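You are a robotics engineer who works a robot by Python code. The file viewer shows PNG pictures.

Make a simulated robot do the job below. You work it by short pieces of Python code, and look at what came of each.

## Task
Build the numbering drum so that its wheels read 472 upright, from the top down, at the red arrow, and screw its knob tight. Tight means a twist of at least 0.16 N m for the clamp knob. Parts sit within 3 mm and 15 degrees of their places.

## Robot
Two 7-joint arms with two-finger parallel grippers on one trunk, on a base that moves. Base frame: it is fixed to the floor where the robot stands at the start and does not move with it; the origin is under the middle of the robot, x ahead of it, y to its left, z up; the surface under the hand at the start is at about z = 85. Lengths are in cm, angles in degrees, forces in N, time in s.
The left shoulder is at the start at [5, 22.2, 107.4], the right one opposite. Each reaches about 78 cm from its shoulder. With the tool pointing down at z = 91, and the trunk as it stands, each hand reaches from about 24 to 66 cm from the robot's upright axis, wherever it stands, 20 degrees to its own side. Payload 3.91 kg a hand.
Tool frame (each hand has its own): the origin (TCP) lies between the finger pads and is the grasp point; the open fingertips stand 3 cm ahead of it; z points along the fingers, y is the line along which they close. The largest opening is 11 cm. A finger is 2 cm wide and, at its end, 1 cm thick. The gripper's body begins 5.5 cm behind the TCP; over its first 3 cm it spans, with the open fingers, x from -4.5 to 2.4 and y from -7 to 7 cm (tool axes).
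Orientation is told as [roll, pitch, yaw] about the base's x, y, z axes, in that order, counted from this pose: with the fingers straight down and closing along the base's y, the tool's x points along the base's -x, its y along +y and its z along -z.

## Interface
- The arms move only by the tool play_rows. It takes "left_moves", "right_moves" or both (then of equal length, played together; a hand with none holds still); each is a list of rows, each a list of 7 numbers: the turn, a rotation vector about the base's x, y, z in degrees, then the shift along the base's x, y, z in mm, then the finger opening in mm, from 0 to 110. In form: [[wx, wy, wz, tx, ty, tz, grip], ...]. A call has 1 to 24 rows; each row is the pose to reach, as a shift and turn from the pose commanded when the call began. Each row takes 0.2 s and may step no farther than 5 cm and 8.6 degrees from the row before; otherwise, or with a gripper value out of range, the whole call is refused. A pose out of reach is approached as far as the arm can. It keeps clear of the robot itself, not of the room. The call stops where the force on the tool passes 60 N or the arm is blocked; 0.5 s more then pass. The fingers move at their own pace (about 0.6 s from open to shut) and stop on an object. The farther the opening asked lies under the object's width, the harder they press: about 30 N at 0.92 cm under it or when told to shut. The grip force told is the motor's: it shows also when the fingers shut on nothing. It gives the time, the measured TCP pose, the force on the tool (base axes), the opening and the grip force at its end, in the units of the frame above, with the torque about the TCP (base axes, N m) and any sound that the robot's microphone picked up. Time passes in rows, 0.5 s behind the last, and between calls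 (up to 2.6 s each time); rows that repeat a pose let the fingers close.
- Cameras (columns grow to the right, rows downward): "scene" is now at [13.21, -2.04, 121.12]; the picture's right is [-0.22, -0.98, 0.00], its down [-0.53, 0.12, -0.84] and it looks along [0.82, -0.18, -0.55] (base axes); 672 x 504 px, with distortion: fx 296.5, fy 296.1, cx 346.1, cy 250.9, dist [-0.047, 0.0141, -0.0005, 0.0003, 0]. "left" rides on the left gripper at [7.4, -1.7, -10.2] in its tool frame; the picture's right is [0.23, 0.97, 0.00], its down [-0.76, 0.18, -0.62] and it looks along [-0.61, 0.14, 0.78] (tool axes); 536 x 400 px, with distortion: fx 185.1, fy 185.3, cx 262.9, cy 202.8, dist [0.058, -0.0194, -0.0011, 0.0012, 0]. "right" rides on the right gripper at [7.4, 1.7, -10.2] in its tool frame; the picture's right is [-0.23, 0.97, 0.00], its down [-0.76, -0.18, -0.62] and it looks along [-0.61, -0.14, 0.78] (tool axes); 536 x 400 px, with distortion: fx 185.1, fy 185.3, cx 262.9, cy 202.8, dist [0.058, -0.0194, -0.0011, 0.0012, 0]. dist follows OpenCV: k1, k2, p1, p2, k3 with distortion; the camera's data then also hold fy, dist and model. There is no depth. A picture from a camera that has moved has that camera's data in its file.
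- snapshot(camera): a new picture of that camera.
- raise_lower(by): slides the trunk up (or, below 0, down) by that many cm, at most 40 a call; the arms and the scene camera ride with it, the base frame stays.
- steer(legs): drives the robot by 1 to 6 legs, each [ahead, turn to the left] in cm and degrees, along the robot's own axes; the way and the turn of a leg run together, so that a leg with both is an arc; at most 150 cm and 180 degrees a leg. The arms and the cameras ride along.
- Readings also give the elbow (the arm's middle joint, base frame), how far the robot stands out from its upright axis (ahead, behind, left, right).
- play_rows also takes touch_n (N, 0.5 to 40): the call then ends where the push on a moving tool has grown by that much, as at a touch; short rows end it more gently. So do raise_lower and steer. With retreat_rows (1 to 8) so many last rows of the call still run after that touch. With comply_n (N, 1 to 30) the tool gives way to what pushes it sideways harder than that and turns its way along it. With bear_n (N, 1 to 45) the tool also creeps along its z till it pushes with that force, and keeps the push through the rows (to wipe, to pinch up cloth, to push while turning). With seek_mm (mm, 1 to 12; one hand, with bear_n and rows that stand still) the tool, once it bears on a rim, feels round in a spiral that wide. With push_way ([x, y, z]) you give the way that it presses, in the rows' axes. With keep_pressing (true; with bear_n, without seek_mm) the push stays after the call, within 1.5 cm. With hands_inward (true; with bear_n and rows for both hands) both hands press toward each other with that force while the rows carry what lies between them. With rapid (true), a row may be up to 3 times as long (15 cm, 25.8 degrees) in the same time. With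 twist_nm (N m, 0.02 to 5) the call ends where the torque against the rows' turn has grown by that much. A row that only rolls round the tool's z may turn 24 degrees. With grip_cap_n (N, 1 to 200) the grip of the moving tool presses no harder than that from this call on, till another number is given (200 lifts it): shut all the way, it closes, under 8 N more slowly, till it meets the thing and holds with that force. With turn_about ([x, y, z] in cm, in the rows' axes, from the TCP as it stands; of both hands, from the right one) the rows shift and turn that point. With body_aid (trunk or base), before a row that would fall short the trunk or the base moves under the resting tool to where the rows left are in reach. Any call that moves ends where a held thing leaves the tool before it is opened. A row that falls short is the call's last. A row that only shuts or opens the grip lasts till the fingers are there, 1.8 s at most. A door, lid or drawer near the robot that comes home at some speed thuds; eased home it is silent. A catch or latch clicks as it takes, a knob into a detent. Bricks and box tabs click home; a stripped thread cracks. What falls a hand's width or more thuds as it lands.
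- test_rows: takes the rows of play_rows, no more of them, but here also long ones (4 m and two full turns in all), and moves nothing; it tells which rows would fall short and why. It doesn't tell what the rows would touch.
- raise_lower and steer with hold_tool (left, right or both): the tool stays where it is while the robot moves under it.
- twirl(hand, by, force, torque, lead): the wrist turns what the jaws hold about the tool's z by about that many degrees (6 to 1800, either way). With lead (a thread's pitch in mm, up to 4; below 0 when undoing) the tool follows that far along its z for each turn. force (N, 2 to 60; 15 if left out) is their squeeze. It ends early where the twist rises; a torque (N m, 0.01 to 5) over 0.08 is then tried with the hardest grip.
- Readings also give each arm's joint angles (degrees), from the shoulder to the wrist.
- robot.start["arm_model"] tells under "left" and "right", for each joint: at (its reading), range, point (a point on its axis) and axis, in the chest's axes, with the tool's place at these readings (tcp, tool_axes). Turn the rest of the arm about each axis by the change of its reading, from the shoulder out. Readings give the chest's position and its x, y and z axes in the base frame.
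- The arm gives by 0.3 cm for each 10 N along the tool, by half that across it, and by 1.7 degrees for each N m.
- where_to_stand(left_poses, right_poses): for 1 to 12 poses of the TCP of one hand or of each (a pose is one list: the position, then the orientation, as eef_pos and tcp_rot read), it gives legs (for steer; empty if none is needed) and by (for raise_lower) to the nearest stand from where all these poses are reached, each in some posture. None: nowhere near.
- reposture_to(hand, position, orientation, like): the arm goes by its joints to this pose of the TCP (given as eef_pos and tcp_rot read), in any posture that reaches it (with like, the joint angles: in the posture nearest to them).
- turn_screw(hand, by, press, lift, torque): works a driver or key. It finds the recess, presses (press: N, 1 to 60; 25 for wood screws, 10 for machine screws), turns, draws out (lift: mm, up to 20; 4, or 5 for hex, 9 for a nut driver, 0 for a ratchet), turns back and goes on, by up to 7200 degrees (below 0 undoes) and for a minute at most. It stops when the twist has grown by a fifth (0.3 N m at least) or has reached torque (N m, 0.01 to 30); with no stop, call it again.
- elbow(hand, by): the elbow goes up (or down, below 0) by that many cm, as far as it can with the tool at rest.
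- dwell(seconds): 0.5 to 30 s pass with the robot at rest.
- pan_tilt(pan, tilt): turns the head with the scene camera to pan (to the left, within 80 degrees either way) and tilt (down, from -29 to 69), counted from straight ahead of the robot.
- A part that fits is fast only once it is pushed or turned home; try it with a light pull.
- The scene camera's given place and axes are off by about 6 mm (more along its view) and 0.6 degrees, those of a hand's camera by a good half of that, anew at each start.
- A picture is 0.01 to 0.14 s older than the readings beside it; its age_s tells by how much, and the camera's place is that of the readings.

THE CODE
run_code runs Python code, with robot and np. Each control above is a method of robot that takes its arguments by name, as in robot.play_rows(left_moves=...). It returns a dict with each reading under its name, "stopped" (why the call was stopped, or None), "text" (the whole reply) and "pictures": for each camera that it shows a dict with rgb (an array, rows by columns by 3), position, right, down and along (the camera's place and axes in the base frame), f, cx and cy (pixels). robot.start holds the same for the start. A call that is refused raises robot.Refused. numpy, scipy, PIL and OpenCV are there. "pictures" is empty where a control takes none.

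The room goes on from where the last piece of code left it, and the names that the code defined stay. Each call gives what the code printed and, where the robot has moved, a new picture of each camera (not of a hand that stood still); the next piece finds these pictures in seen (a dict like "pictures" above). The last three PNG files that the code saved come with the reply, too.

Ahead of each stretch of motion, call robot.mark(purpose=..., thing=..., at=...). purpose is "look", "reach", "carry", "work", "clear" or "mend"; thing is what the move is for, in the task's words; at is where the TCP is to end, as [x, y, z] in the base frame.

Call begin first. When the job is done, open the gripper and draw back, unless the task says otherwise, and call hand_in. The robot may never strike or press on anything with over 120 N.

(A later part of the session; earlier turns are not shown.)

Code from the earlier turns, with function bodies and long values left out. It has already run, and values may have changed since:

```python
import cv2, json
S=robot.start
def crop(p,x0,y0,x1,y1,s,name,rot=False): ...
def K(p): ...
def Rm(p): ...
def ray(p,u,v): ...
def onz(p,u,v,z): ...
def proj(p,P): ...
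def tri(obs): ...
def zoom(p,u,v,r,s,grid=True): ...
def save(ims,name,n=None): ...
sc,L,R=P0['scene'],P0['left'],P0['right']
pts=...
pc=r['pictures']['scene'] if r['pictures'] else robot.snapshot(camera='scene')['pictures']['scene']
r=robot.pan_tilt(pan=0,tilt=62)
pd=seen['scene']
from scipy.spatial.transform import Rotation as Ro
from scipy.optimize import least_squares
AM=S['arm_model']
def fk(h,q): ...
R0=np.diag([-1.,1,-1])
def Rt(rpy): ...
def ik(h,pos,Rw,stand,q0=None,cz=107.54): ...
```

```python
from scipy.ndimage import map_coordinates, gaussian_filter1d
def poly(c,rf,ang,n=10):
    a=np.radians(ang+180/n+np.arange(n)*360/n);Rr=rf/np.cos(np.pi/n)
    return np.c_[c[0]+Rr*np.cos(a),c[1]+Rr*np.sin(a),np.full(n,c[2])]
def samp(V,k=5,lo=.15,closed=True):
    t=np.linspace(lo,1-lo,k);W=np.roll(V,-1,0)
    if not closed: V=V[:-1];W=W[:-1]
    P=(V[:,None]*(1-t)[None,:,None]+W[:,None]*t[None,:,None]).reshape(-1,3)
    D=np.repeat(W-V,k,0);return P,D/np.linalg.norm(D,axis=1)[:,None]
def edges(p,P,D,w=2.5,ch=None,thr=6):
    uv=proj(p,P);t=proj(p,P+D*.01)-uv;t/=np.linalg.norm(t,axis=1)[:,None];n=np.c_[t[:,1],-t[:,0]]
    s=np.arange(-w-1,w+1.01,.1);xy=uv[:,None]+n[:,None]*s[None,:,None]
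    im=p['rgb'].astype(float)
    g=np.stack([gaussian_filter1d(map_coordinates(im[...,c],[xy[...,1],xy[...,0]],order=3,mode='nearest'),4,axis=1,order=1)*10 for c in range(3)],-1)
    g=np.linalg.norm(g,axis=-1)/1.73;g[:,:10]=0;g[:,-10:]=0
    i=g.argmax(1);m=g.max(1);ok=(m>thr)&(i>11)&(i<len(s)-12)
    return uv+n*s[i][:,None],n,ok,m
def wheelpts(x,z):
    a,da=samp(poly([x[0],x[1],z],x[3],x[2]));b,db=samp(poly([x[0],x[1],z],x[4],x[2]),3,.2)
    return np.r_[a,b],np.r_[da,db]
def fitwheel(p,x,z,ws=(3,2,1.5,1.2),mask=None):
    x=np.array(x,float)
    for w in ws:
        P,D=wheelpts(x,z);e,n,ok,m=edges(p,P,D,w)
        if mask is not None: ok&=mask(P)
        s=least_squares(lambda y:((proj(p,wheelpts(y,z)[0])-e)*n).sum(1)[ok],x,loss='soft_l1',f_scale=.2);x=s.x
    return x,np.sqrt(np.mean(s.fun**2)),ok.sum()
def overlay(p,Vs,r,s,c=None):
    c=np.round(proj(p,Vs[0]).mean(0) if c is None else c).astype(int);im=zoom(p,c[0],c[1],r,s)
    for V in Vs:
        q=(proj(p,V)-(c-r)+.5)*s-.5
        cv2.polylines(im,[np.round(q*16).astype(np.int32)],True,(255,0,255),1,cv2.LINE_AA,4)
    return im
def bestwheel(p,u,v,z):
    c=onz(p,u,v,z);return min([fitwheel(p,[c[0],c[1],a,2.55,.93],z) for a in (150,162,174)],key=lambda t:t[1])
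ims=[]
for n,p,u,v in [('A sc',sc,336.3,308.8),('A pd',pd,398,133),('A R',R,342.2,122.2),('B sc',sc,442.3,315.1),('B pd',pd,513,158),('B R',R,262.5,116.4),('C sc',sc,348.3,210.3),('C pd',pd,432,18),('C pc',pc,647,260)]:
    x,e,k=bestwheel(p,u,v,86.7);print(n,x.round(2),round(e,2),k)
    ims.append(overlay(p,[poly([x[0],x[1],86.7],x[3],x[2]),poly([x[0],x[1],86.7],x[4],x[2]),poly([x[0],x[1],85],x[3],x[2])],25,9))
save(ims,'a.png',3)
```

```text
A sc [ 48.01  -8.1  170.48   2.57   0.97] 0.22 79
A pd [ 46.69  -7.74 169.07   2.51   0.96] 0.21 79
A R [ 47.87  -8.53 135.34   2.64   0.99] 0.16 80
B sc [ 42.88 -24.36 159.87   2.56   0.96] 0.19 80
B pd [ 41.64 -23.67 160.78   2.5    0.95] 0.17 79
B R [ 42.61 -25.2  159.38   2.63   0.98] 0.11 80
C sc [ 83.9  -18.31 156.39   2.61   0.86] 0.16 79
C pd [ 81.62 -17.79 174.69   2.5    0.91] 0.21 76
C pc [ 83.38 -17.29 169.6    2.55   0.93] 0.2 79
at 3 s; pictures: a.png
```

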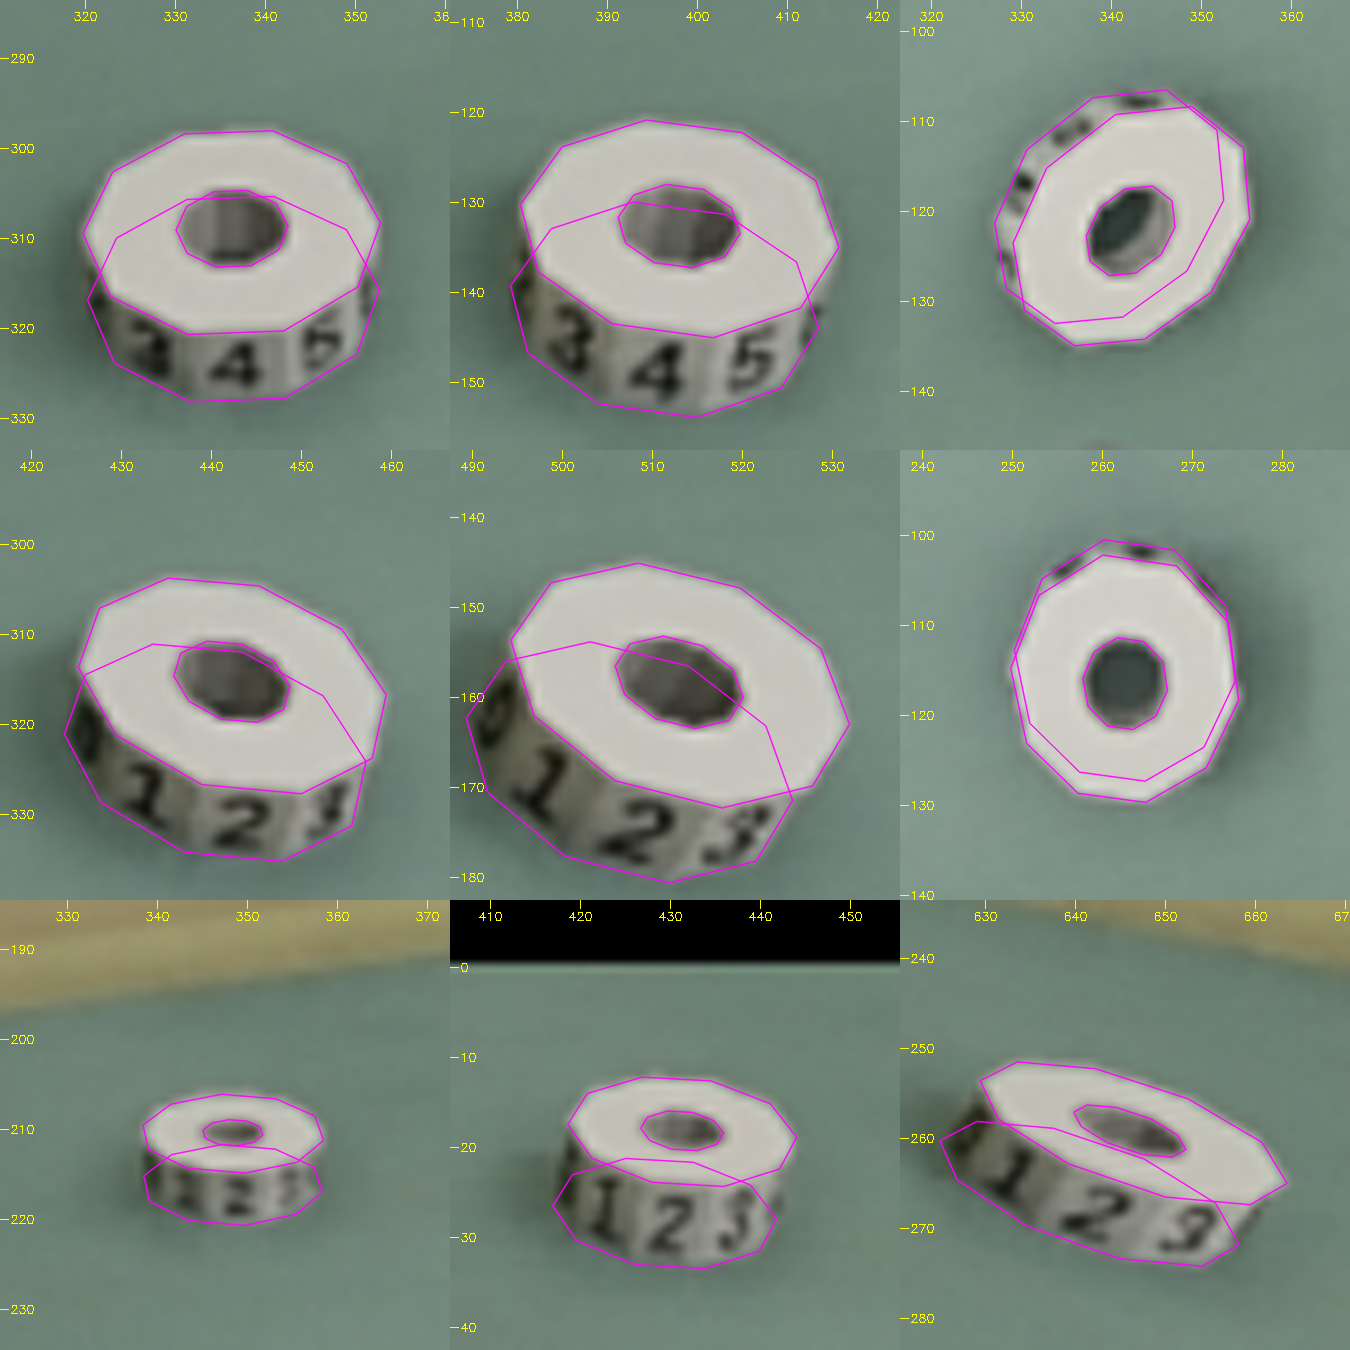

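```python
last=r
def upd(r,show=True):
    global last
    if 'right_eef_pos' in r: last=r
    if show: print({k:r[k] for k in ('stopped','clock','right_eef_pos','right_tcp_rot','right_wrist_force','right_moment','right_finger_gap','right_finger_force','right_joint angles','chest position') if k in r})
    return r
def rows_to(h,pos,rpy,grip,n=None,via=None,g0=None,step=3.8):
    p0=np.array(last[h+'_eef_pos'],float);dR=Ro.from_matrix(Rt(rpy)@Rt(last[h+'_tcp_rot']).T).as_rotvec(degrees=True)
    C=np.array([p0]+[np.array(v,float) for v in (via or [])]+[np.array(pos,float)])
    from math import comb
    t=np.linspace(0,1,400);m=len(C)-1
    B=sum(comb(m,i)*((1-t)**(m-i)*t**i)[:,None]*C[i] for i in range(m+1))
    s=np.r_[0,np.cumsum(np.linalg.norm(np.diff(B,axis=0),axis=1))]+t*1e-9
    if n is None: n=int(min(24,max(2,np.ceil(1.35*max(s[-1]/step,np.linalg.norm(dR)/8)))))
    u=np.arange(1,n+1)/n;u=.3*u+.7*(3*u*u-2*u**3)
    g0=grip if g0 is None else g0
    return [[*map(float,dR*a),*[float(10*(np.interp(a*s[-1],s,B[:,k])-p0[k])) for k in range(3)],float(g0+(grip-g0)*min(1,1.5*a))] for a in u]
rr=rows_to('right',[42.6,-24.9,93.5],[0,0,-2.3],76,n=11,g0=110)
lr=rows_to('left',[28,34,116],[0,0,20],110,n=11)
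print(robot.test_rows(left_moves=lr,right_moves=rr)['text'])
robot.mark(purpose="reach",thing="wheel for the digit 2",at=[42.6,-24.9,93.5])
r=upd(robot.play_rows(left_moves=lr,right_moves=rr));print(r['text'],r['pictures'].keys())
```

```text
left hand would fall short: row 10, 11 (row 10: joint 1, 6 at its end (1 is at the shoulder); short by 0.8 cm and 1.0 degrees; another posture of the arm reaches the last pose; with body_aid the robot looks for a place from which the rows are in reach)
{'stopped': None, 'clock': 5.4, 'right_eef_pos': [42.41, -24.77, 94.5], 'right_tcp_rot': [0.1, -0.2, -1.9], 'right_wrist_force': [0.0, 0.1, 0.0], 'right_moment': [0.0, 0.0, 0.0], 'right_finger_gap': 7.59, 'right_finger_force': 0.0, 'right_joint angles': [125.4, 52.0, -123.4, 107.6, -71.1, 79.7, -130.4], 'chest position': [-0.0, 0.03, 107.59]}
clock: 5.4
left_eef_pos: [28.85, 32.43, 116.0]
left_tcp_rot: [-0.1, -0.1, 18.5]
left_wrist_force: [0.5, 0.9, -0.2]
left_moment: [0.0, 0.01, -0.01]
left_finger_gap: 11.01
left_finger_force: 0.0
left_joint angles: [169.5, 64.0, -127.8, 107.6, -49.4, 115.3, -119.7]
left_elbow: [8.77, 48.1, 121.53]
left hand out of reach, approached as far as the arm can: row 10 (row 10: joint 1, 6 at its end (1 is at the shoulder); short by 0.8 cm and 1.0 degrees)
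right_eef_pos: [42.41, -24.77, 94.5]
right_tcp_rot: [0.1, -0.2, -1.9]
right_wrist_force: [0.0, 0.1, 0.0]
right_moment: [0.0, 0.0, 0.0]
right_finger_gap: 7.59
right_finger_force: 0.0
right_joint angles: [125.4, 52.0, -123.4, 107.6, -71.1, 79.7, -130.4]
right_elbow: [21.99, -44.83, 117.91]
left joints allow a turn about the tool's z of: [50.0, -290.0]
right joints allow a turn about the tool's z of: [310.0, -40.0]
trunk travel left (down, up): [-31.6, 16.6]
robot x, y, heading: [0.19, -0.26, 0.0]
stands out: [47.0, 29.3, 55.4, 51.9]
chest position: [-0.0, 0.03, 107.59]
chest axes: [[1.0, 0.0, 0.0], [0.0, 1.0, 0.0], [0.0, 0.0, 1.0]]
head pan, tilt: [-0.1, 62.0] dict_keys([])
at 5 s; pictures: scene, right, left
```

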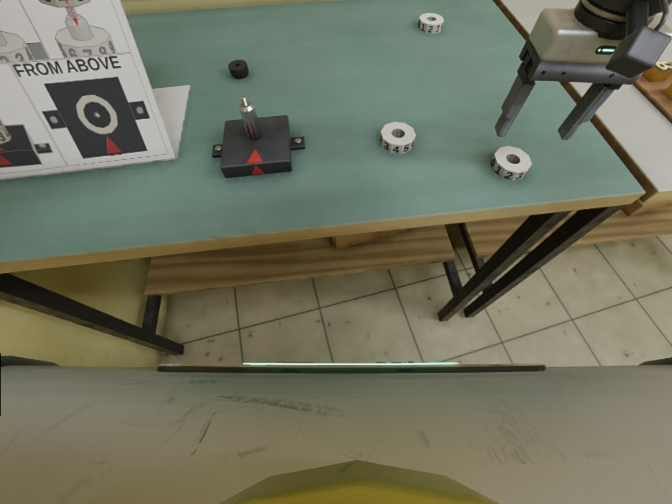

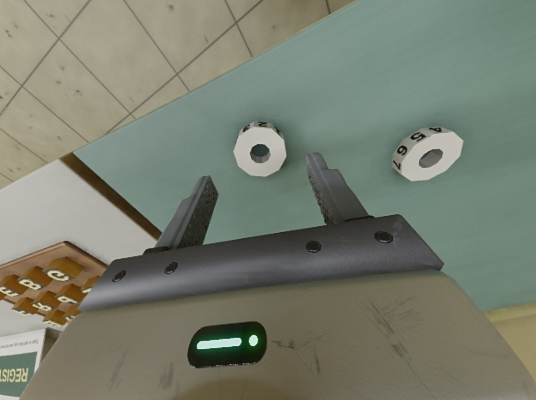

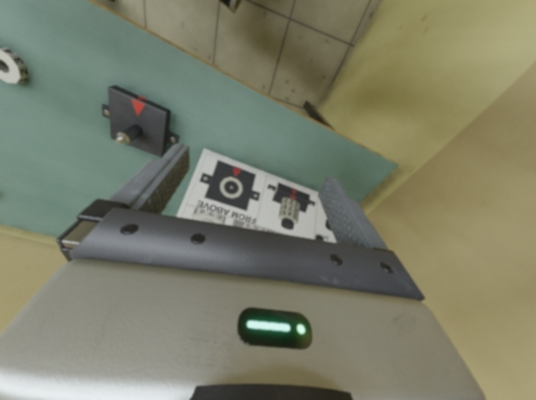

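```python
def tag(p,r):
    p=dict(p);p['tp']=np.array(r['right_eef_pos'],float);p['tR']=Rt(r['right_tcp_rot']);p['gap']=r['right_finger_gap'];return p
R=tag(R,S);R1=tag(seen['right'],last);sc1=seen['scene'];L1=seen['left']
for p in (R,R1): print(p['tR'].T@(p['position']-p['tp']),(Rm(p)@p['tR']).round(4))
for z in (86.5,86.7,86.9,87.1):
    print(z,'B',bestwheel(R1,260,153,z)[0].round(2),bestwheel(R,262.5,116.4,z)[0].round(2))
    print(z,'A',bestwheel(R1,431,158,z)[0].round(2),bestwheel(R,342.2,122.2,z)[0].round(2))
def tw(p,P): return np.array(P,float)@p['tR'].T+p['tp']
ims=[]
for p in (R,R1):
    for sg in (-1,1):
        g=p['gap']/2*sg
        ims.append(overlay(p,[tw(p,[[1,g,3],[-1,g,3],[-1,g,-2],[1,g,-2]]),tw(p,[[1,g,3],[1,g+sg,3],[1,g+sg,0],[1,g,0]])],45,8))
save(ims,'a.png',2)
save([zoom(R1,260,150,40,9),zoom(R1,428,155,40,9)],'b.png')
```

```text
[  7.54672593   1.91366867 -10.24      ] [[-2.257e-01  9.742e-01  4.000e-04]
 [-7.608e-01 -1.760e-01 -6.247e-01]
 [-6.085e-01 -1.413e-01  7.808e-01]]
[  7.52819401   1.81805469 -10.22318307] [[-2.270e-01  9.739e-01 -5.000e-04]
 [-7.633e-01 -1.783e-01 -6.209e-01]
 [-6.048e-01 -1.405e-01  7.839e-01]]
86.5 B [ 42.56 -25.06 159.53   2.63   1.02] [ 42.66 -25.21 159.3    2.64   0.98]
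86.5 A [ 47.81  -8.35 170.6    2.61   1.02] [ 47.94  -8.46 171.39   2.65   1.  ]
86.7 B [ 42.48 -25.04 159.72   2.6    1.01] [ 42.61 -25.2  159.38   2.63   0.98]
86.7 A [ 47.66  -8.51 170.55   2.58   1.01] [ 47.87  -8.53 135.34   2.64   0.99]
86.9 B [ 42.39 -25.01 159.66   2.57   1.  ] [ 42.56 -25.19 159.32   2.61   0.97]
86.9 A [ 47.52  -8.67 170.57   2.55   1.  ] [ 47.8   -8.59 171.41   2.62   0.98]
87.1 B [ 42.31 -24.98 159.62   2.54   0.99] [ 42.51 -25.17 159.39   2.6    0.97]
87.1 A [ 47.38  -8.83 170.63   2.52   0.99] [ 47.73  -8.66 171.33   2.61   0.98]
at 5 s; pictures: a.png, b.png
```

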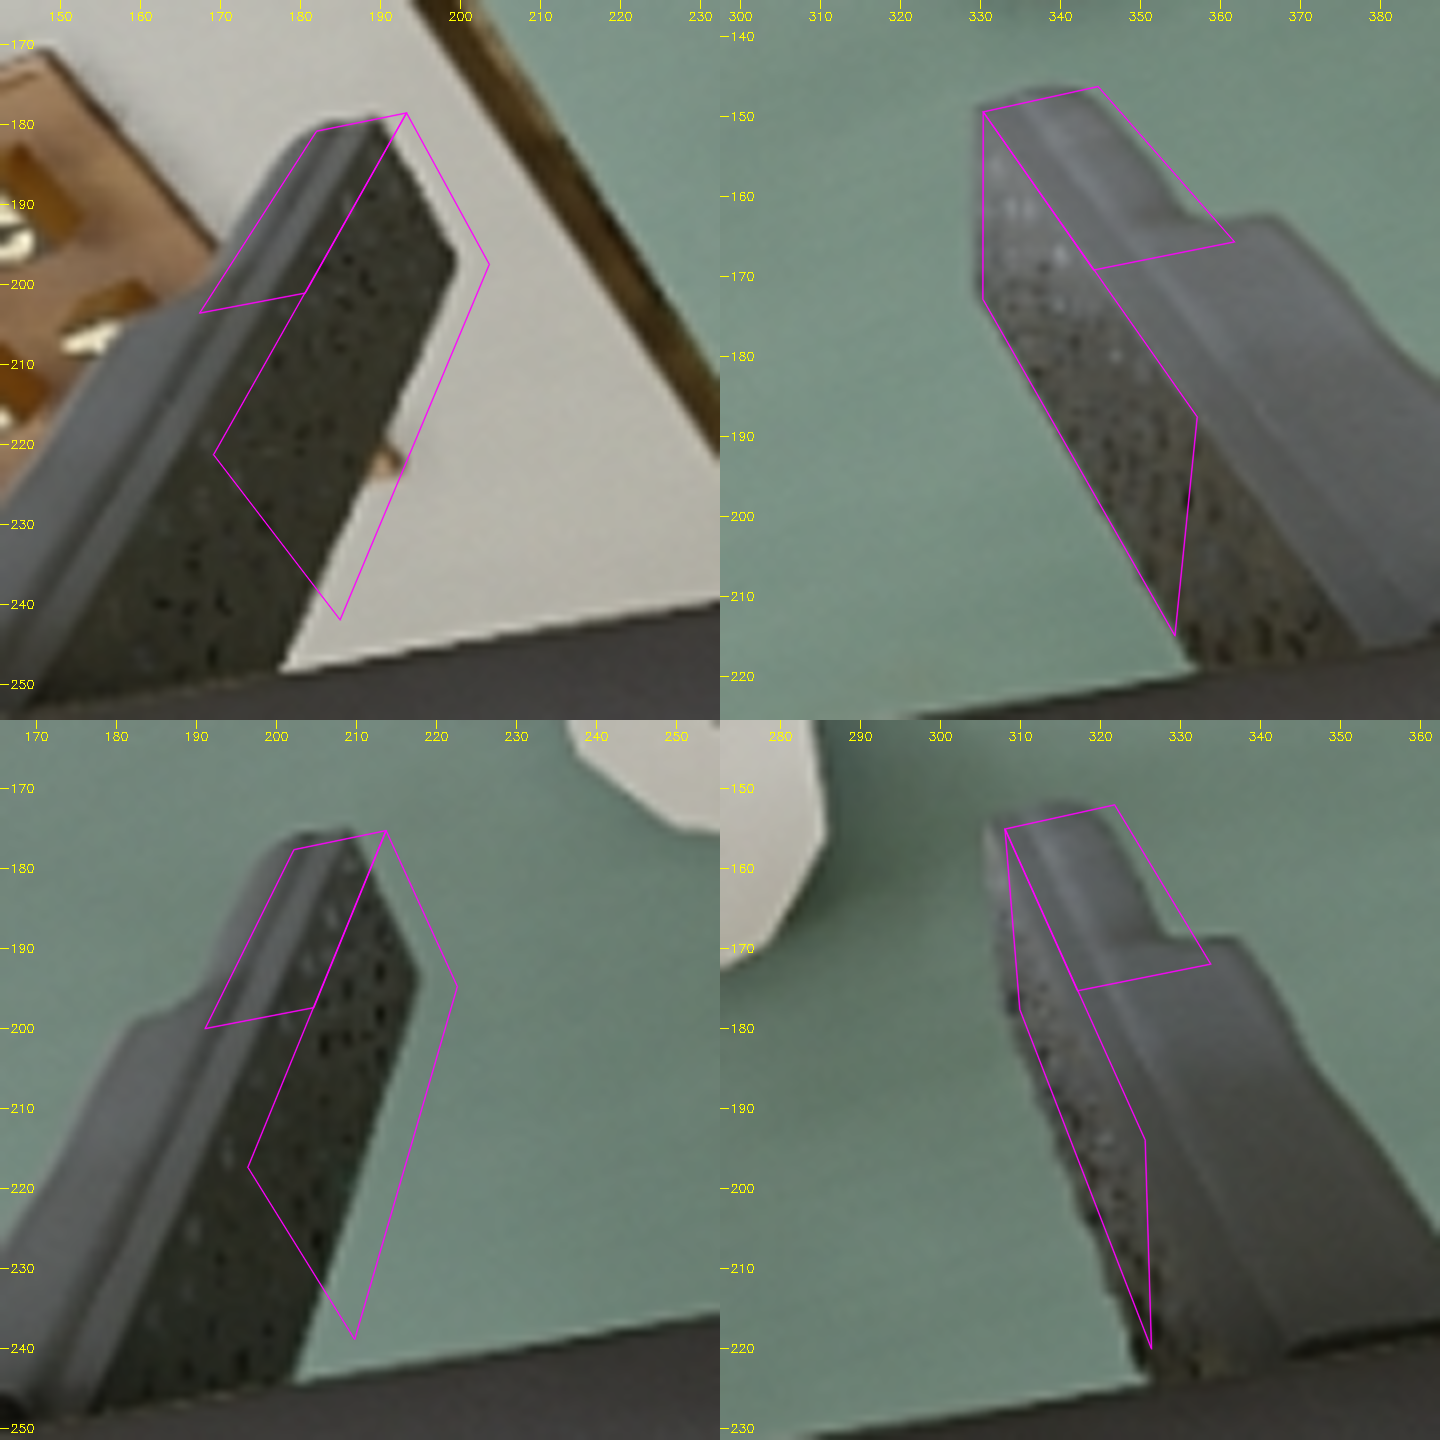

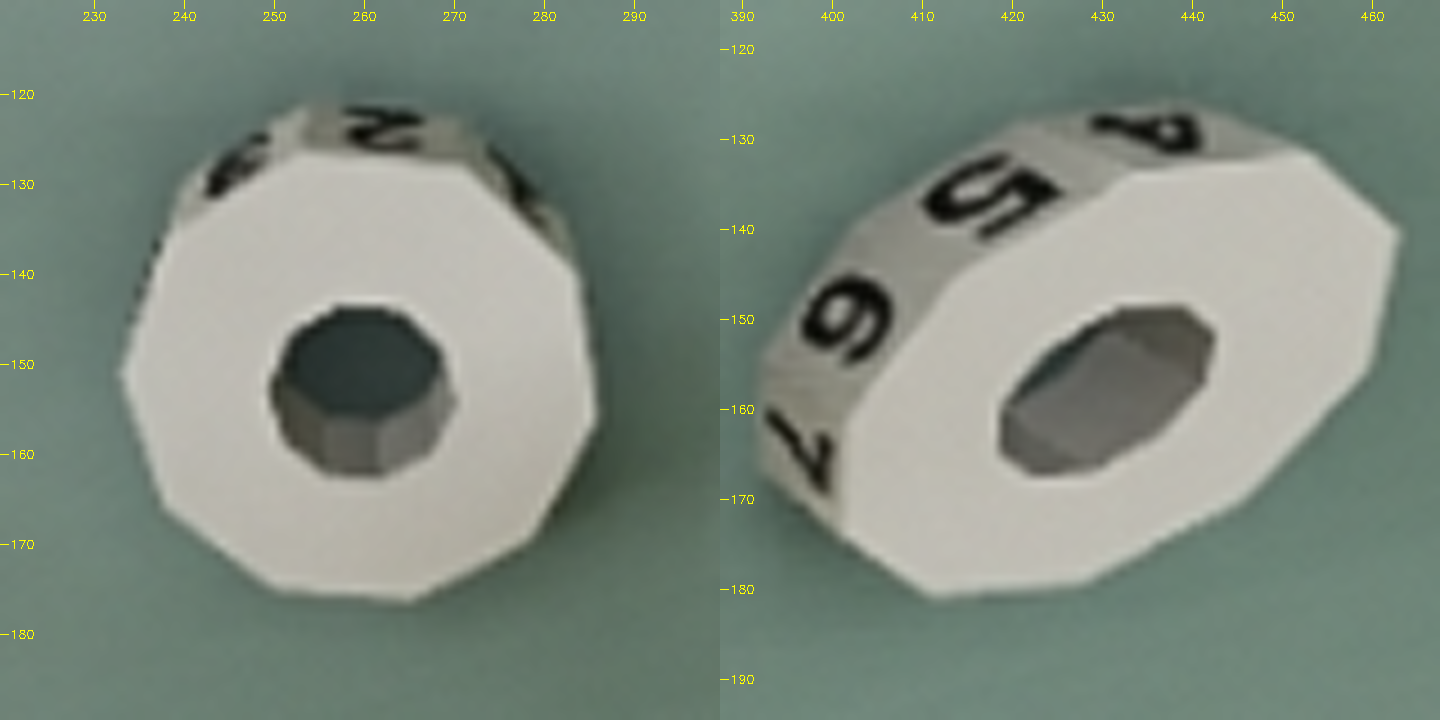

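```python
Rn=Rm(dict(right=[-0.2265,0.974,0],down=[-0.762,-0.177,-0.623],along=[-0.6067,-0.141,0.7823]));tn=np.array([7.4,1.7,-10.2])
def camtool(p,x):
    q=dict(p);Rr=Rn@Ro.from_rotvec(x[3:6],degrees=True).as_matrix().T
    q['position']=tn+x[:3];q['right'],q['down'],q['along']=Rr;return q
def fpts(gap,x):
    Ps=[];Ds=[]
    for sg in (-1,1):
        g=(gap/2+x[7])*sg;w=1+x[6]
        P,D=samp(np.array([[w,g+sg*.5,3],[w,g,3],[-w,g,3],[-w,g,-2.]]),8,.15,False);Ps.append(P);Ds.append(D)
    return np.vstack(Ps),np.vstack(Ds)
ob=[(R,-1,1,190,178.8),(R,-1,-1,199.8,197),(R,1,1,329.3,148.7),(R,1,-1,329.3,171.7),(R1,-1,1,209.3,174.8),(R1,-1,-1,218,193.5),(R1,1,1,305.4,154)]
sig=np.array([.25,.25,.3,.3,.3,.3,.04,.05])
s=least_squares(lambda x:np.r_[np.concatenate([proj(camtool(p,x),[a*(1+x[6]),sg*(p['gap']/2+x[7]),3])[0]-[u,v] for p,sg,a,u,v in ob])/.4,x/sig],np.zeros(8));xc=s.x;print(xc.round(3),s.fun.round(1))
for it in range(2):
    E=[edges(camtool(p,xc),*fpts(p['gap'],xc),1.5) for p in (R,R1)]
    s=least_squares(lambda x:np.r_[np.concatenate([((proj(camtool(p,x),fpts(p['gap'],x)[0])-e[0])*e[1]).sum(1)[e[2]] for p,e in zip((R,R1),E)])/.5,x/sig],xc,loss='soft_l1');xc=s.x;print(xc.round(3),np.std(s.fun[:-8])*.5)
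def cam(p):
    q=camtool(p,xc);q['position']=p['tp']+p['tR']@q['position']
    for k in ('right','down','along'): q[k]=p['tR']@q[k]
    return q
for z in (86.5,86.7,86.9,87.1):
    print(z,'B',bestwheel(cam(R1),260,153,z)[0].round(2),bestwheel(cam(R),262.5,116.4,z)[0].round(2))
    print(z,'A',bestwheel(cam(R1),431,158,z)[0].round(2),bestwheel(cam(R),342.2,122.2,z)[0].round(2))
```

```text
[-0.074  0.336  0.106 -0.108  0.    -0.034 -0.045  0.034] [-0.9 -0.2  0.4  0.3 -0.2  0.3 -0.  -0.2  0.1 -0.4  0.7  0.1  0.2  0.2
 -0.3  1.3  0.4 -0.4  0.  -0.1 -1.1  0.7]
[-0.059  0.348  0.055 -0.188  0.029  0.136 -0.035  0.05 ] 0.19173074394655765
[-0.06   0.35   0.055 -0.179  0.035  0.139 -0.035  0.05 ] 0.19810193259907075
86.5 B [ 42.76 -24.81 159.6    2.62   1.02] [ 42.7  -24.92 159.22   2.63   0.98]
86.5 A [ 48.05  -8.13 170.63   2.61   1.02] [ 48.05  -8.22 135.07   2.65   0.99]
86.7 B [ 42.67 -24.78 159.62   2.59   1.01] [ 42.65 -24.91 159.16   2.62   0.97]
86.7 A [ 47.9   -8.29 170.49   2.58   1.01] [ 47.97  -8.29 135.03   2.64   0.99]
86.9 B [ 42.59 -24.75 159.65   2.56   1.  ] [ 42.61 -24.9  159.28   2.61   0.97]
86.9 A [ 47.76  -8.45 170.54   2.55   1.  ] [ 47.9   -8.36 135.2    2.63   0.98]
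87.1 B [ 42.51 -24.73 159.62   2.53   0.99] [ 42.56 -24.89 159.27   2.59   0.96]
87.1 A [ 47.62  -8.61 170.36   2.52   0.99] [ 47.83  -8.42 135.31   2.61   0.98]
at 5 s; pictures: none, as the robot has not moved
```

```python
robot.mark(purpose="reach",thing="wheel for the digit 2",at=[42.67,-24.8,88.3])
rr=rows_to('right',[42.66,-24.77,88.3],[0,0,-2.3],66,n=5,g0=76)
rr+=[rr[-1][:6]+[66],rr[-1][:6]+[40]]
r=upd(robot.play_rows(right_moves=rr))
```

```text
{'stopped': None, 'clock': 7.3, 'right_eef_pos': [42.6, -24.77, 88.36], 'right_tcp_rot': [-0.1, 0.3, -2.5], 'right_wrist_force': [0.3, 0.4, -0.7], 'right_moment': [-0.01, 0.04, -0.03], 'right_finger_gap': 5.12, 'right_finger_force': 30.2, 'right_joint angles': [115.7, 52.0, -122.9, 107.8, -78.4, 74.3, -127.8], 'chest position': [-0.0, 0.02, 107.52]}
at 7 s; pictures: scene, right
```

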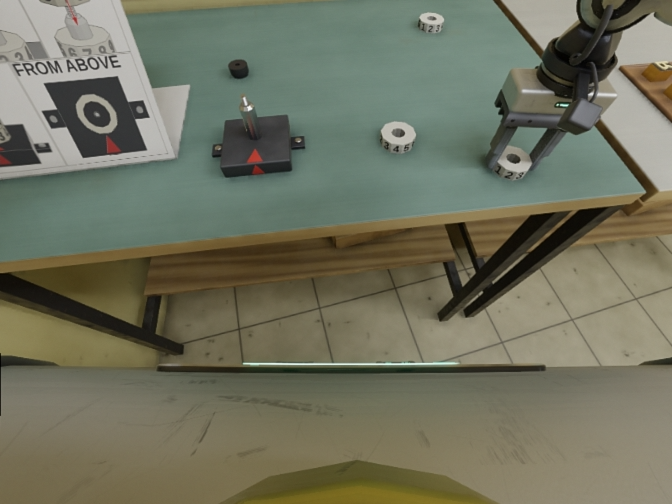

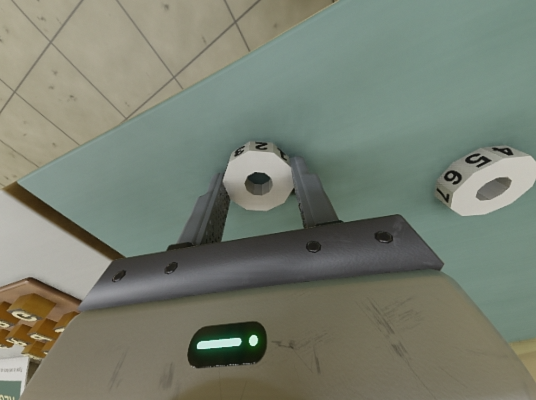

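```python
R2=tag(seen['right'],last)
def local(p):
    q=dict(p);q['tp']=np.zeros(3);q['tR']=R0;return cam(q)
for z in (-1.4,-1.6,-1.8):
    print(z,bestwheel(local(R2),258,183,z))
for z in (86.5,86.7,86.9): print(z,bestwheel(cam(R2),493,189,z))
x=bestwheel(local(R2),258,183,-1.65)[0]
save([overlay(local(R2),[poly([x[0],x[1],-1.65],x[3],x[2]),poly([x[0],x[1],-1.65],x[4],x[2]),poly([x[0],x[1],-3.45],x[3],x[2]),poly([x[0],x[1],-3.45],x[4],x[2])],55,9)],'a.png')
for k in ('FL','FR','BL','BR','top','arrowtip'):
    o=[(cam(R) if p['f']<200 and p['position'][1]<0 else p,u,v) for p,u,v in pts[k]];print(k,tri(o))
rr=rows_to('right',[45.8,13.1,99.5],[0,0,25.9],40,via=[[42.6,-24.8,101],[44,-8,101]]);print(len(rr));print(np.round(rr,0))
print(robot.test_rows(right_moves=rr)['text'])
```

```text
-1.4 (array([-2.10280676e-01,  5.41854018e-02,  1.61775964e+02,  2.51323009e+00,
        9.93893807e-01]), np.float64(0.2346023907420396), np.int64(76))
-1.6 (array([-8.67462414e-02,  2.07292852e-02,  1.61746513e+02,  2.55735366e+00,
        1.01014323e+00]), np.float64(0.2357989385602092), np.int64(76))
-1.8 (array([ 3.61031995e-02, -1.37265637e-02,  1.61747770e+02,  2.60074470e+00,
        1.02745407e+00]), np.float64(0.23371666962865323), np.int64(76))
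86.5 (array([ 47.94008965,  -8.02599424, 170.84126673,   2.61606774,
         1.03278407]), np.float64(0.18637454608514484), np.int64(75))
86.7 (array([ 47.73222849,  -8.26477254, 170.82814647,   2.57253868,
         1.01574541]), np.float64(0.18558039358975487), np.int64(75))
86.9 (array([ 47.52487345,  -8.50286814, 134.67021857,   2.52846618,
         0.99865968]), np.float64(0.1677735954100691), np.int64(75))
FL (array([40.16689662, 17.06623304, 87.71277052]), [array([-0.9,  0.7]), array([ 0.4, -1.3]), array([-1. ,  1.3])])
FR (array([41.41903056,  7.65960516, 87.67235499]), [array([-0.9,  1.2]), array([ 0.5, -0.8]), array([-1.1,  1.1])])
BL (array([49.9513489 , 18.48256481, 87.51150493]), [array([-0.9,  0.3]), array([-0.1, -1. ]), array([-0.6,  0.9])])
BR (array([51.26465524,  8.96715925, 87.41042147]), [array([-0.6,  0.2]), array([-0.2, -1.1]), array([-0.5,  1.1])])
top (array([46.17670377, 13.03747592, 94.18303637]), [array([-1.1,  0.1]), array([-0.5, -1.3]), array([-0.7,  1.1])])
arrowtip (array([43.66899243, 12.86045688, 87.67964737]), [array([-1. ,  0.4]), array([-0. , -1.2]), array([-0.8,  1.1])])
16
[[  0.  -0.   1.   0.   0.  12.  40.]
 [  0.  -0.   2.   0.   3.  30.  40.]
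 [  0.  -0.   3.   1.  12.  51.  40.]
 [  0.  -0.   5.   2.  30.  73.  40.]
 [  0.  -0.   7.   5.  56.  91.  40.]
 [  0.  -0.   9.   7.  87. 103.  40.]
 [  0.  -0.  12.  10. 123. 111.  40.]
 [  0.  -0.  14.  13. 159. 116.  40.]
 [  0.  -0.  17.  16. 196. 118.  40.]
 [  0.  -0.  19.  20. 232. 118.  40.]
 [  0.  -0.  21.  22. 266. 117.  40.]
 [  0.  -0.  23.  25. 298. 116.  40.]
 [  0.  -0.  25.  27. 326. 115.  40.]
 [  0.  -0.  26.  29. 349. 113.  40.]
 [  0.  -0.  28.  31. 367. 112.  40.]
 [  0.  -0.  28.  32. 379. 111.  40.]]
every row is in reach
at 7 s; pictures: scene, a.png
```

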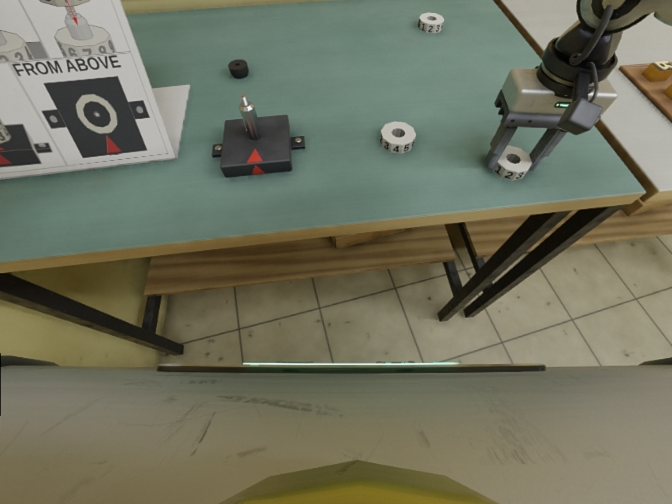

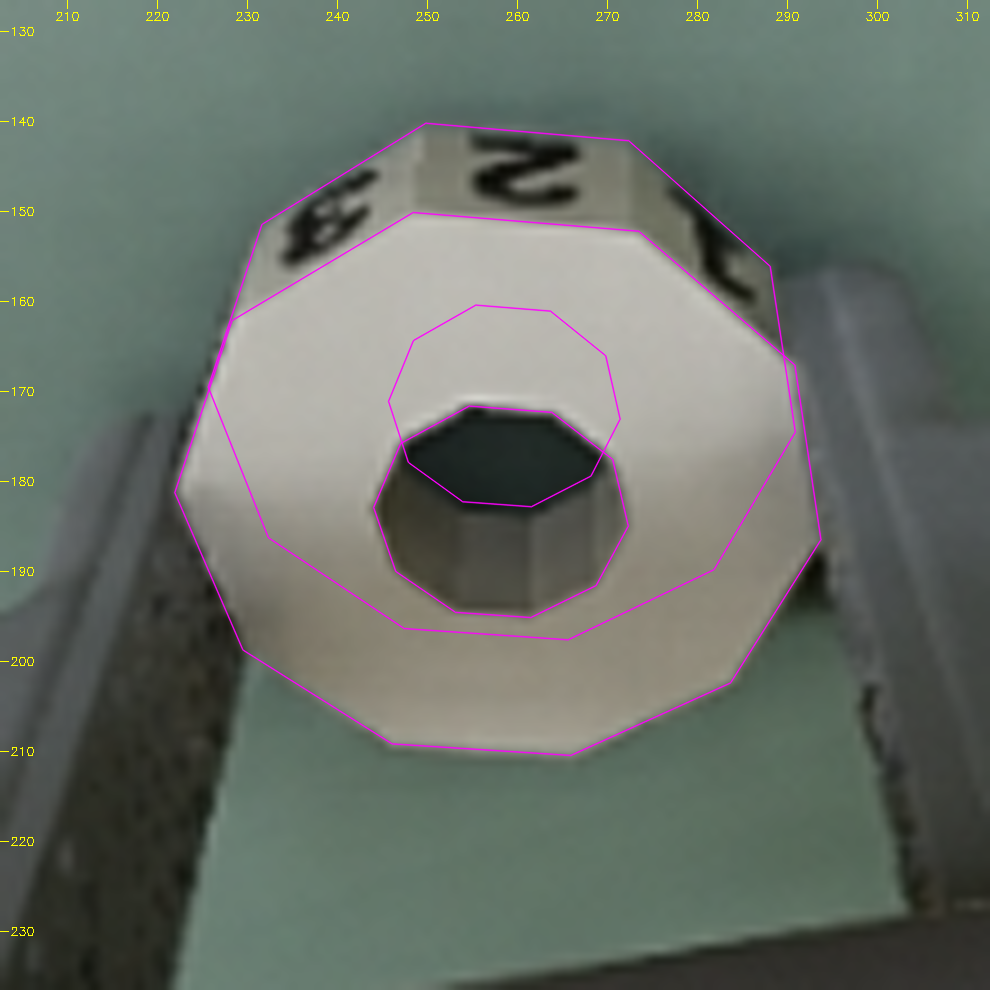

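```python
robot.mark(purpose="carry",thing="wheel with 2 at the arrow",at=[45.8,13.1,99.5])
r=upd(robot.play_rows(right_moves=rr))
```

```text
{'stopped': None, 'clock': 10.9, 'right_eef_pos': [45.68, 12.99, 99.41], 'right_tcp_rot': [-0.1, -0.3, 26.0], 'right_wrist_force': [0.4, -0.7, -0.1], 'right_moment': [0.01, 0.01, 0.01], 'right_finger_gap': 5.12, 'right_finger_force': 29.6, 'right_joint angles': [112.0, -16.6, -102.9, 49.1, -61.8, 89.8, -142.8], 'chest position': [-0.0, 0.04, 107.57]}
at 11 s; pictures: scene, right
```

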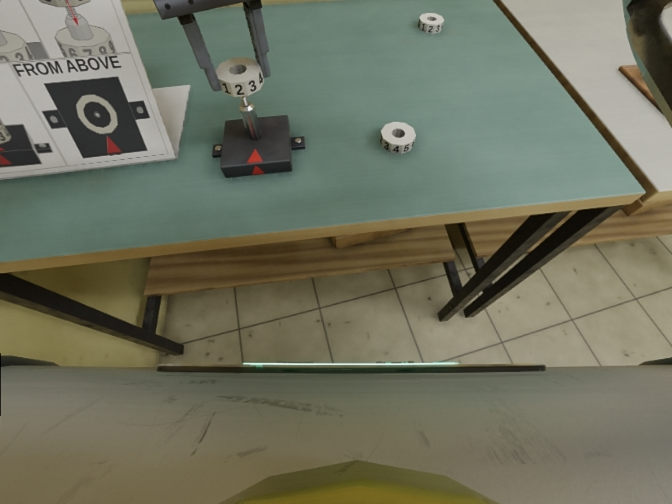

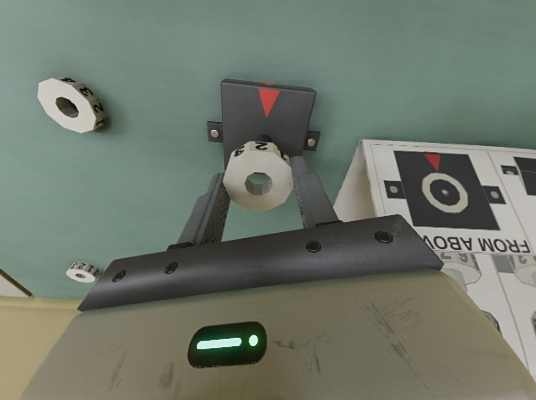

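```python
R3=tag(seen['right'],last);sc3=seen['scene'];L3=robot.snapshot(camera='left')['pictures']['left']
save([zoom(R3,265,130,65,10)],'a.png')
save([zoom(sc3,250,115,70,6),zoom(L3,125,135,70,6)],'b.png')
print(bestwheel(cam(R3),66,106,86.7),bestwheel(cam(R3),79,272,86.7),bestwheel(local(R3),258,183,-1.65))
```

```text
(array([ 47.74225106,  -7.99912497, 170.30042815,   2.57896149,
         1.00942729]), np.float64(0.1651408751557213), np.int64(80)) (array([ 82.88377994, -18.84594177, 156.0983846 ,   2.58730208,
         1.07830425]), np.float64(0.3771512924581683), np.int64(32)) (array([-6.21194871e-02,  1.20383807e-02,  1.61887677e+02,  2.56241661e+00,
        1.01549673e+00]), np.float64(0.19249253845804454), np.int64(71))
at 11 s; pictures: a.png, b.png
```

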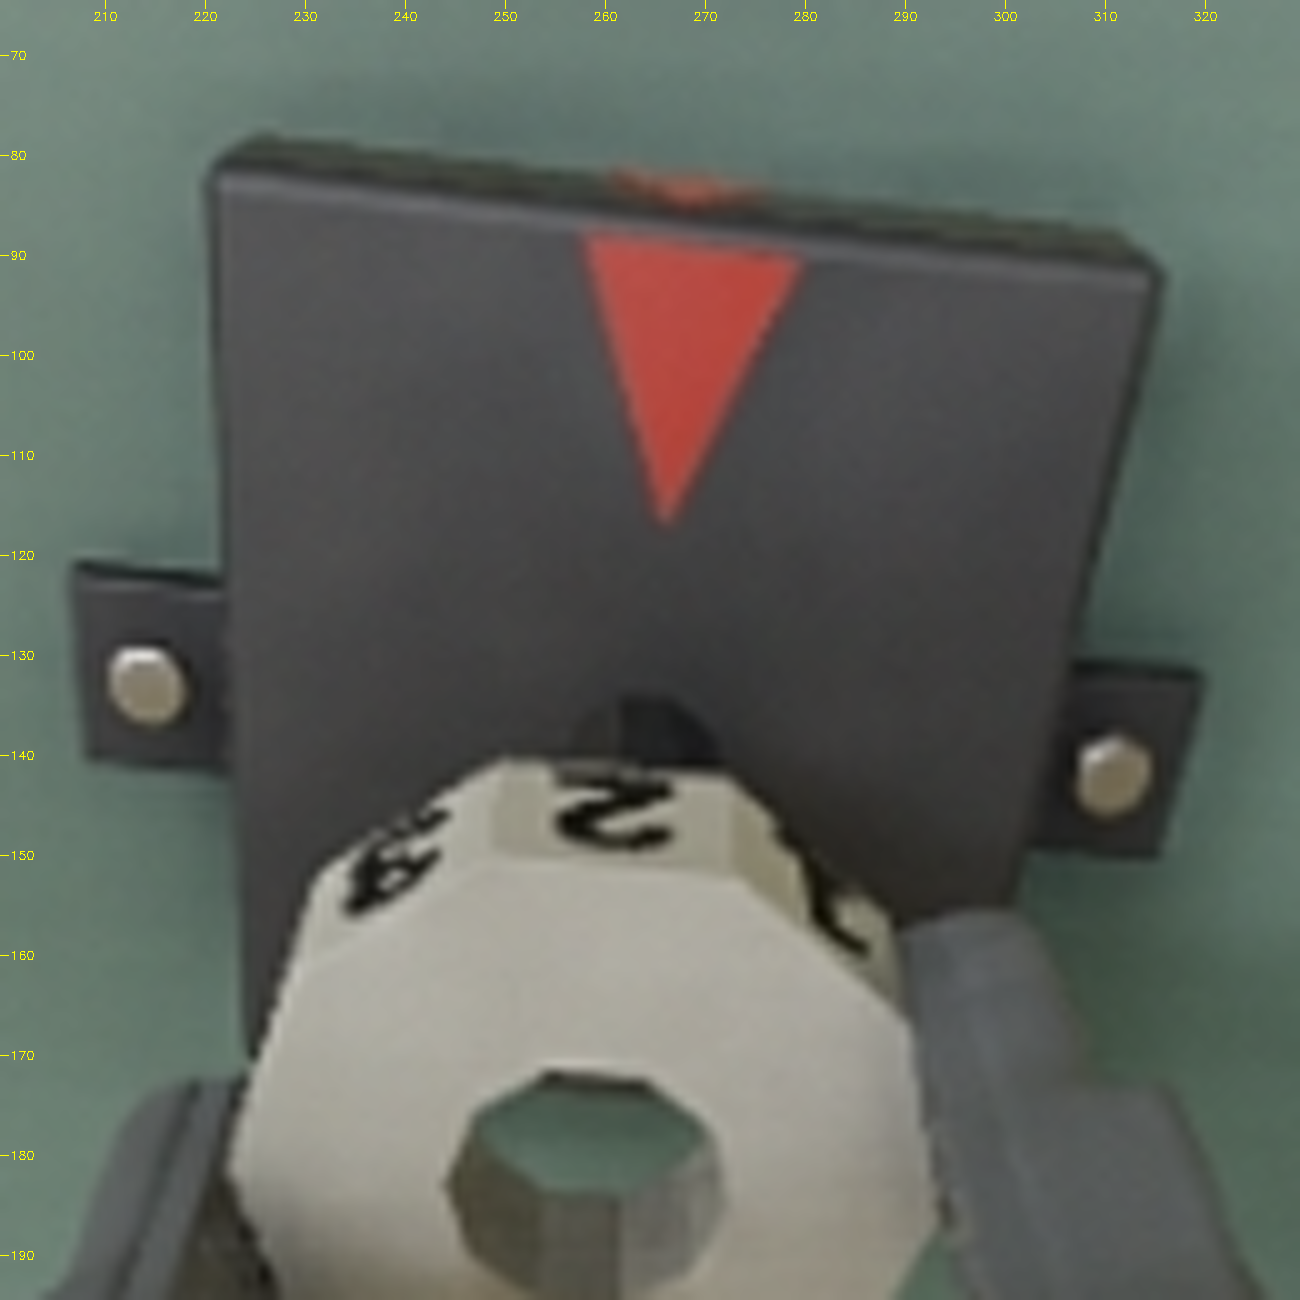

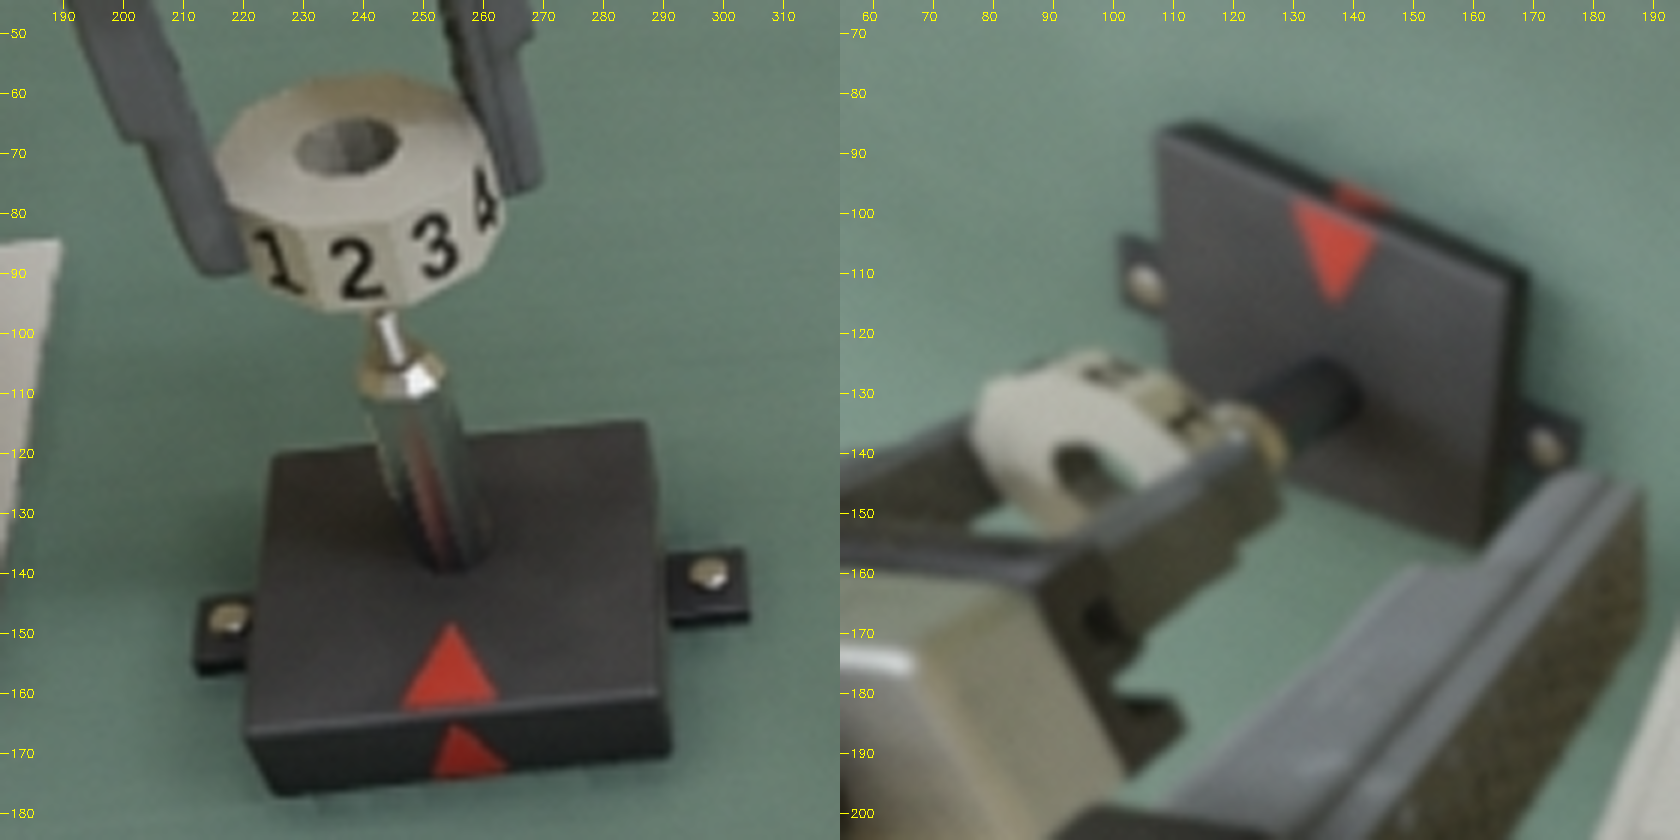

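```python
np.set_printoptions(precision=2,suppress=True)
c3=cam(R3);c0=cam(R)
print('tip',tri([(c3,266,117.6),(c0,468,69.5)]),tri([(c3,257.7,87.7),(c0,464,54.3)]),tri([(c3,280,90.4),(c0,479.3,48.6)]))
print('scr',tri([(c3,214.2,133.3),(c0,420.6,97.8)]))
for z in (85.6,85.8,86): 
    a,b=onz(c3,214.3,133,z),onz(c3,310.7,142,z);print(z,a,b,(a+b)/2,np.degrees(np.arctan2(a[0]-b[0],b[1]-a[1])))
for z in (87,87.2,87.4,87.6):
    print(z,'tip',onz(c3,266,117.6,z),'foot',onz(c3,264.3,133.9,z),'FR',onz(c3,220,80.6,z),'FL',onz(c3,316.3,91.2,z),'back',onz(c3,260,173.6,z))
# scene camera, relative to the held wheel
c=onz(sc3,237.3,68.8,97.76);print(c,fitwheel(sc3,[c[0],c[1],188,2.55,1],97.76))
```

```text
tip (array([43.78, 13.25, 87.27]), [array([-0.4,  1.8]), array([ 0.2, -1.2])]) (array([41.22, 11.77, 87.18]), [array([-0.4,  1.5]), array([ 0.3, -0.9])]) (array([40.93, 14.04, 87.24]), [array([-0.5,  1.4]), array([ 0.3, -0.9])])
scr (array([47.4 ,  7.4 , 85.47]), [array([-0.1,  0.8]), array([-0. , -0.5])])
85.6 [47.2   7.44 85.6 ] [45.6  19.73 85.6 ] [46.4  13.59 85.6 ] 7.418200641552246
85.8 [47.13  7.47 85.8 ] [45.54 19.67 85.8 ] [46.33 13.57 85.8 ] 7.418200641552258
86 [47.05  7.51 86.  ] [45.48 19.6  86.  ] [46.27 13.55 86.  ] 7.418200641552271
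87 tip [43.66 13.27 87.  ] foot [45.44 13.49 87.  ] FR [41.38  7.97 87.  ] FL [40.1  17.77 87.  ] back [50.8  14.12 87.  ]
87.2 tip [43.61 13.26 87.2 ] foot [45.38 13.47 87.2 ] FR [41.35  8.   87.2 ] FL [40.09 17.72 87.2 ] back [50.68 14.1  87.2 ]
87.4 tip [43.56 13.24 87.4 ] foot [45.31 13.46 87.4 ] FR [41.32  8.04 87.4 ] FL [40.07 17.66 87.4 ] back [50.57 14.08 87.4 ]
87.6 tip [43.51 13.23 87.6 ] foot [45.25 13.44 87.6 ] FR [41.29  8.07 87.6 ] FL [40.05 17.61 87.6 ] back [50.46 14.06 87.6 ]
[44.19 12.22 97.76] (array([ 44.14,  12.2 , 187.76,   2.43,   0.95]), np.float64(0.22556161750559686), np.int64(68))
at 11 s; pictures: none, as the robot has not moved
```

```python
robot.mark(purpose="carry",thing="wheel with 2 at the arrow",at=[46.36,13.6,96.6])
rr=rows_to('right',[46.36,13.6,96.6],[0,0,25.7],40,n=4,via=[[46.36,13.6,99]])
r=upd(robot.play_rows(right_moves=rr,touch_n=5))
R4=tag(robot.snapshot(camera='right')['pictures']['right'],last);sc4=robot.snapshot(camera='scene')['pictures']['scene']
save([zoom(R4,262,150,75,6),zoom(sc4,250,115,75,6)],'a.png');save([zoom(R4,258,183,20,20)],'b.png')
```

```text
{'stopped': None, 'clock': 12.7, 'right_eef_pos': [46.56, 13.52, 96.84], 'right_tcp_rot': [0.0, 0.3, 25.9], 'right_wrist_force': [0.3, 0.4, -0.7], 'right_moment': [-0.01, 0.01, 0.0], 'right_finger_gap': 5.12, 'right_finger_force': 29.7, 'right_joint angles': [108.4, -18.6, -104.5, 45.8, -63.2, 88.4, -144.2], 'chest position': [-0.0, 0.03, 107.57]}
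at 13 s; pictures: scene, right, a.png, b.png
```

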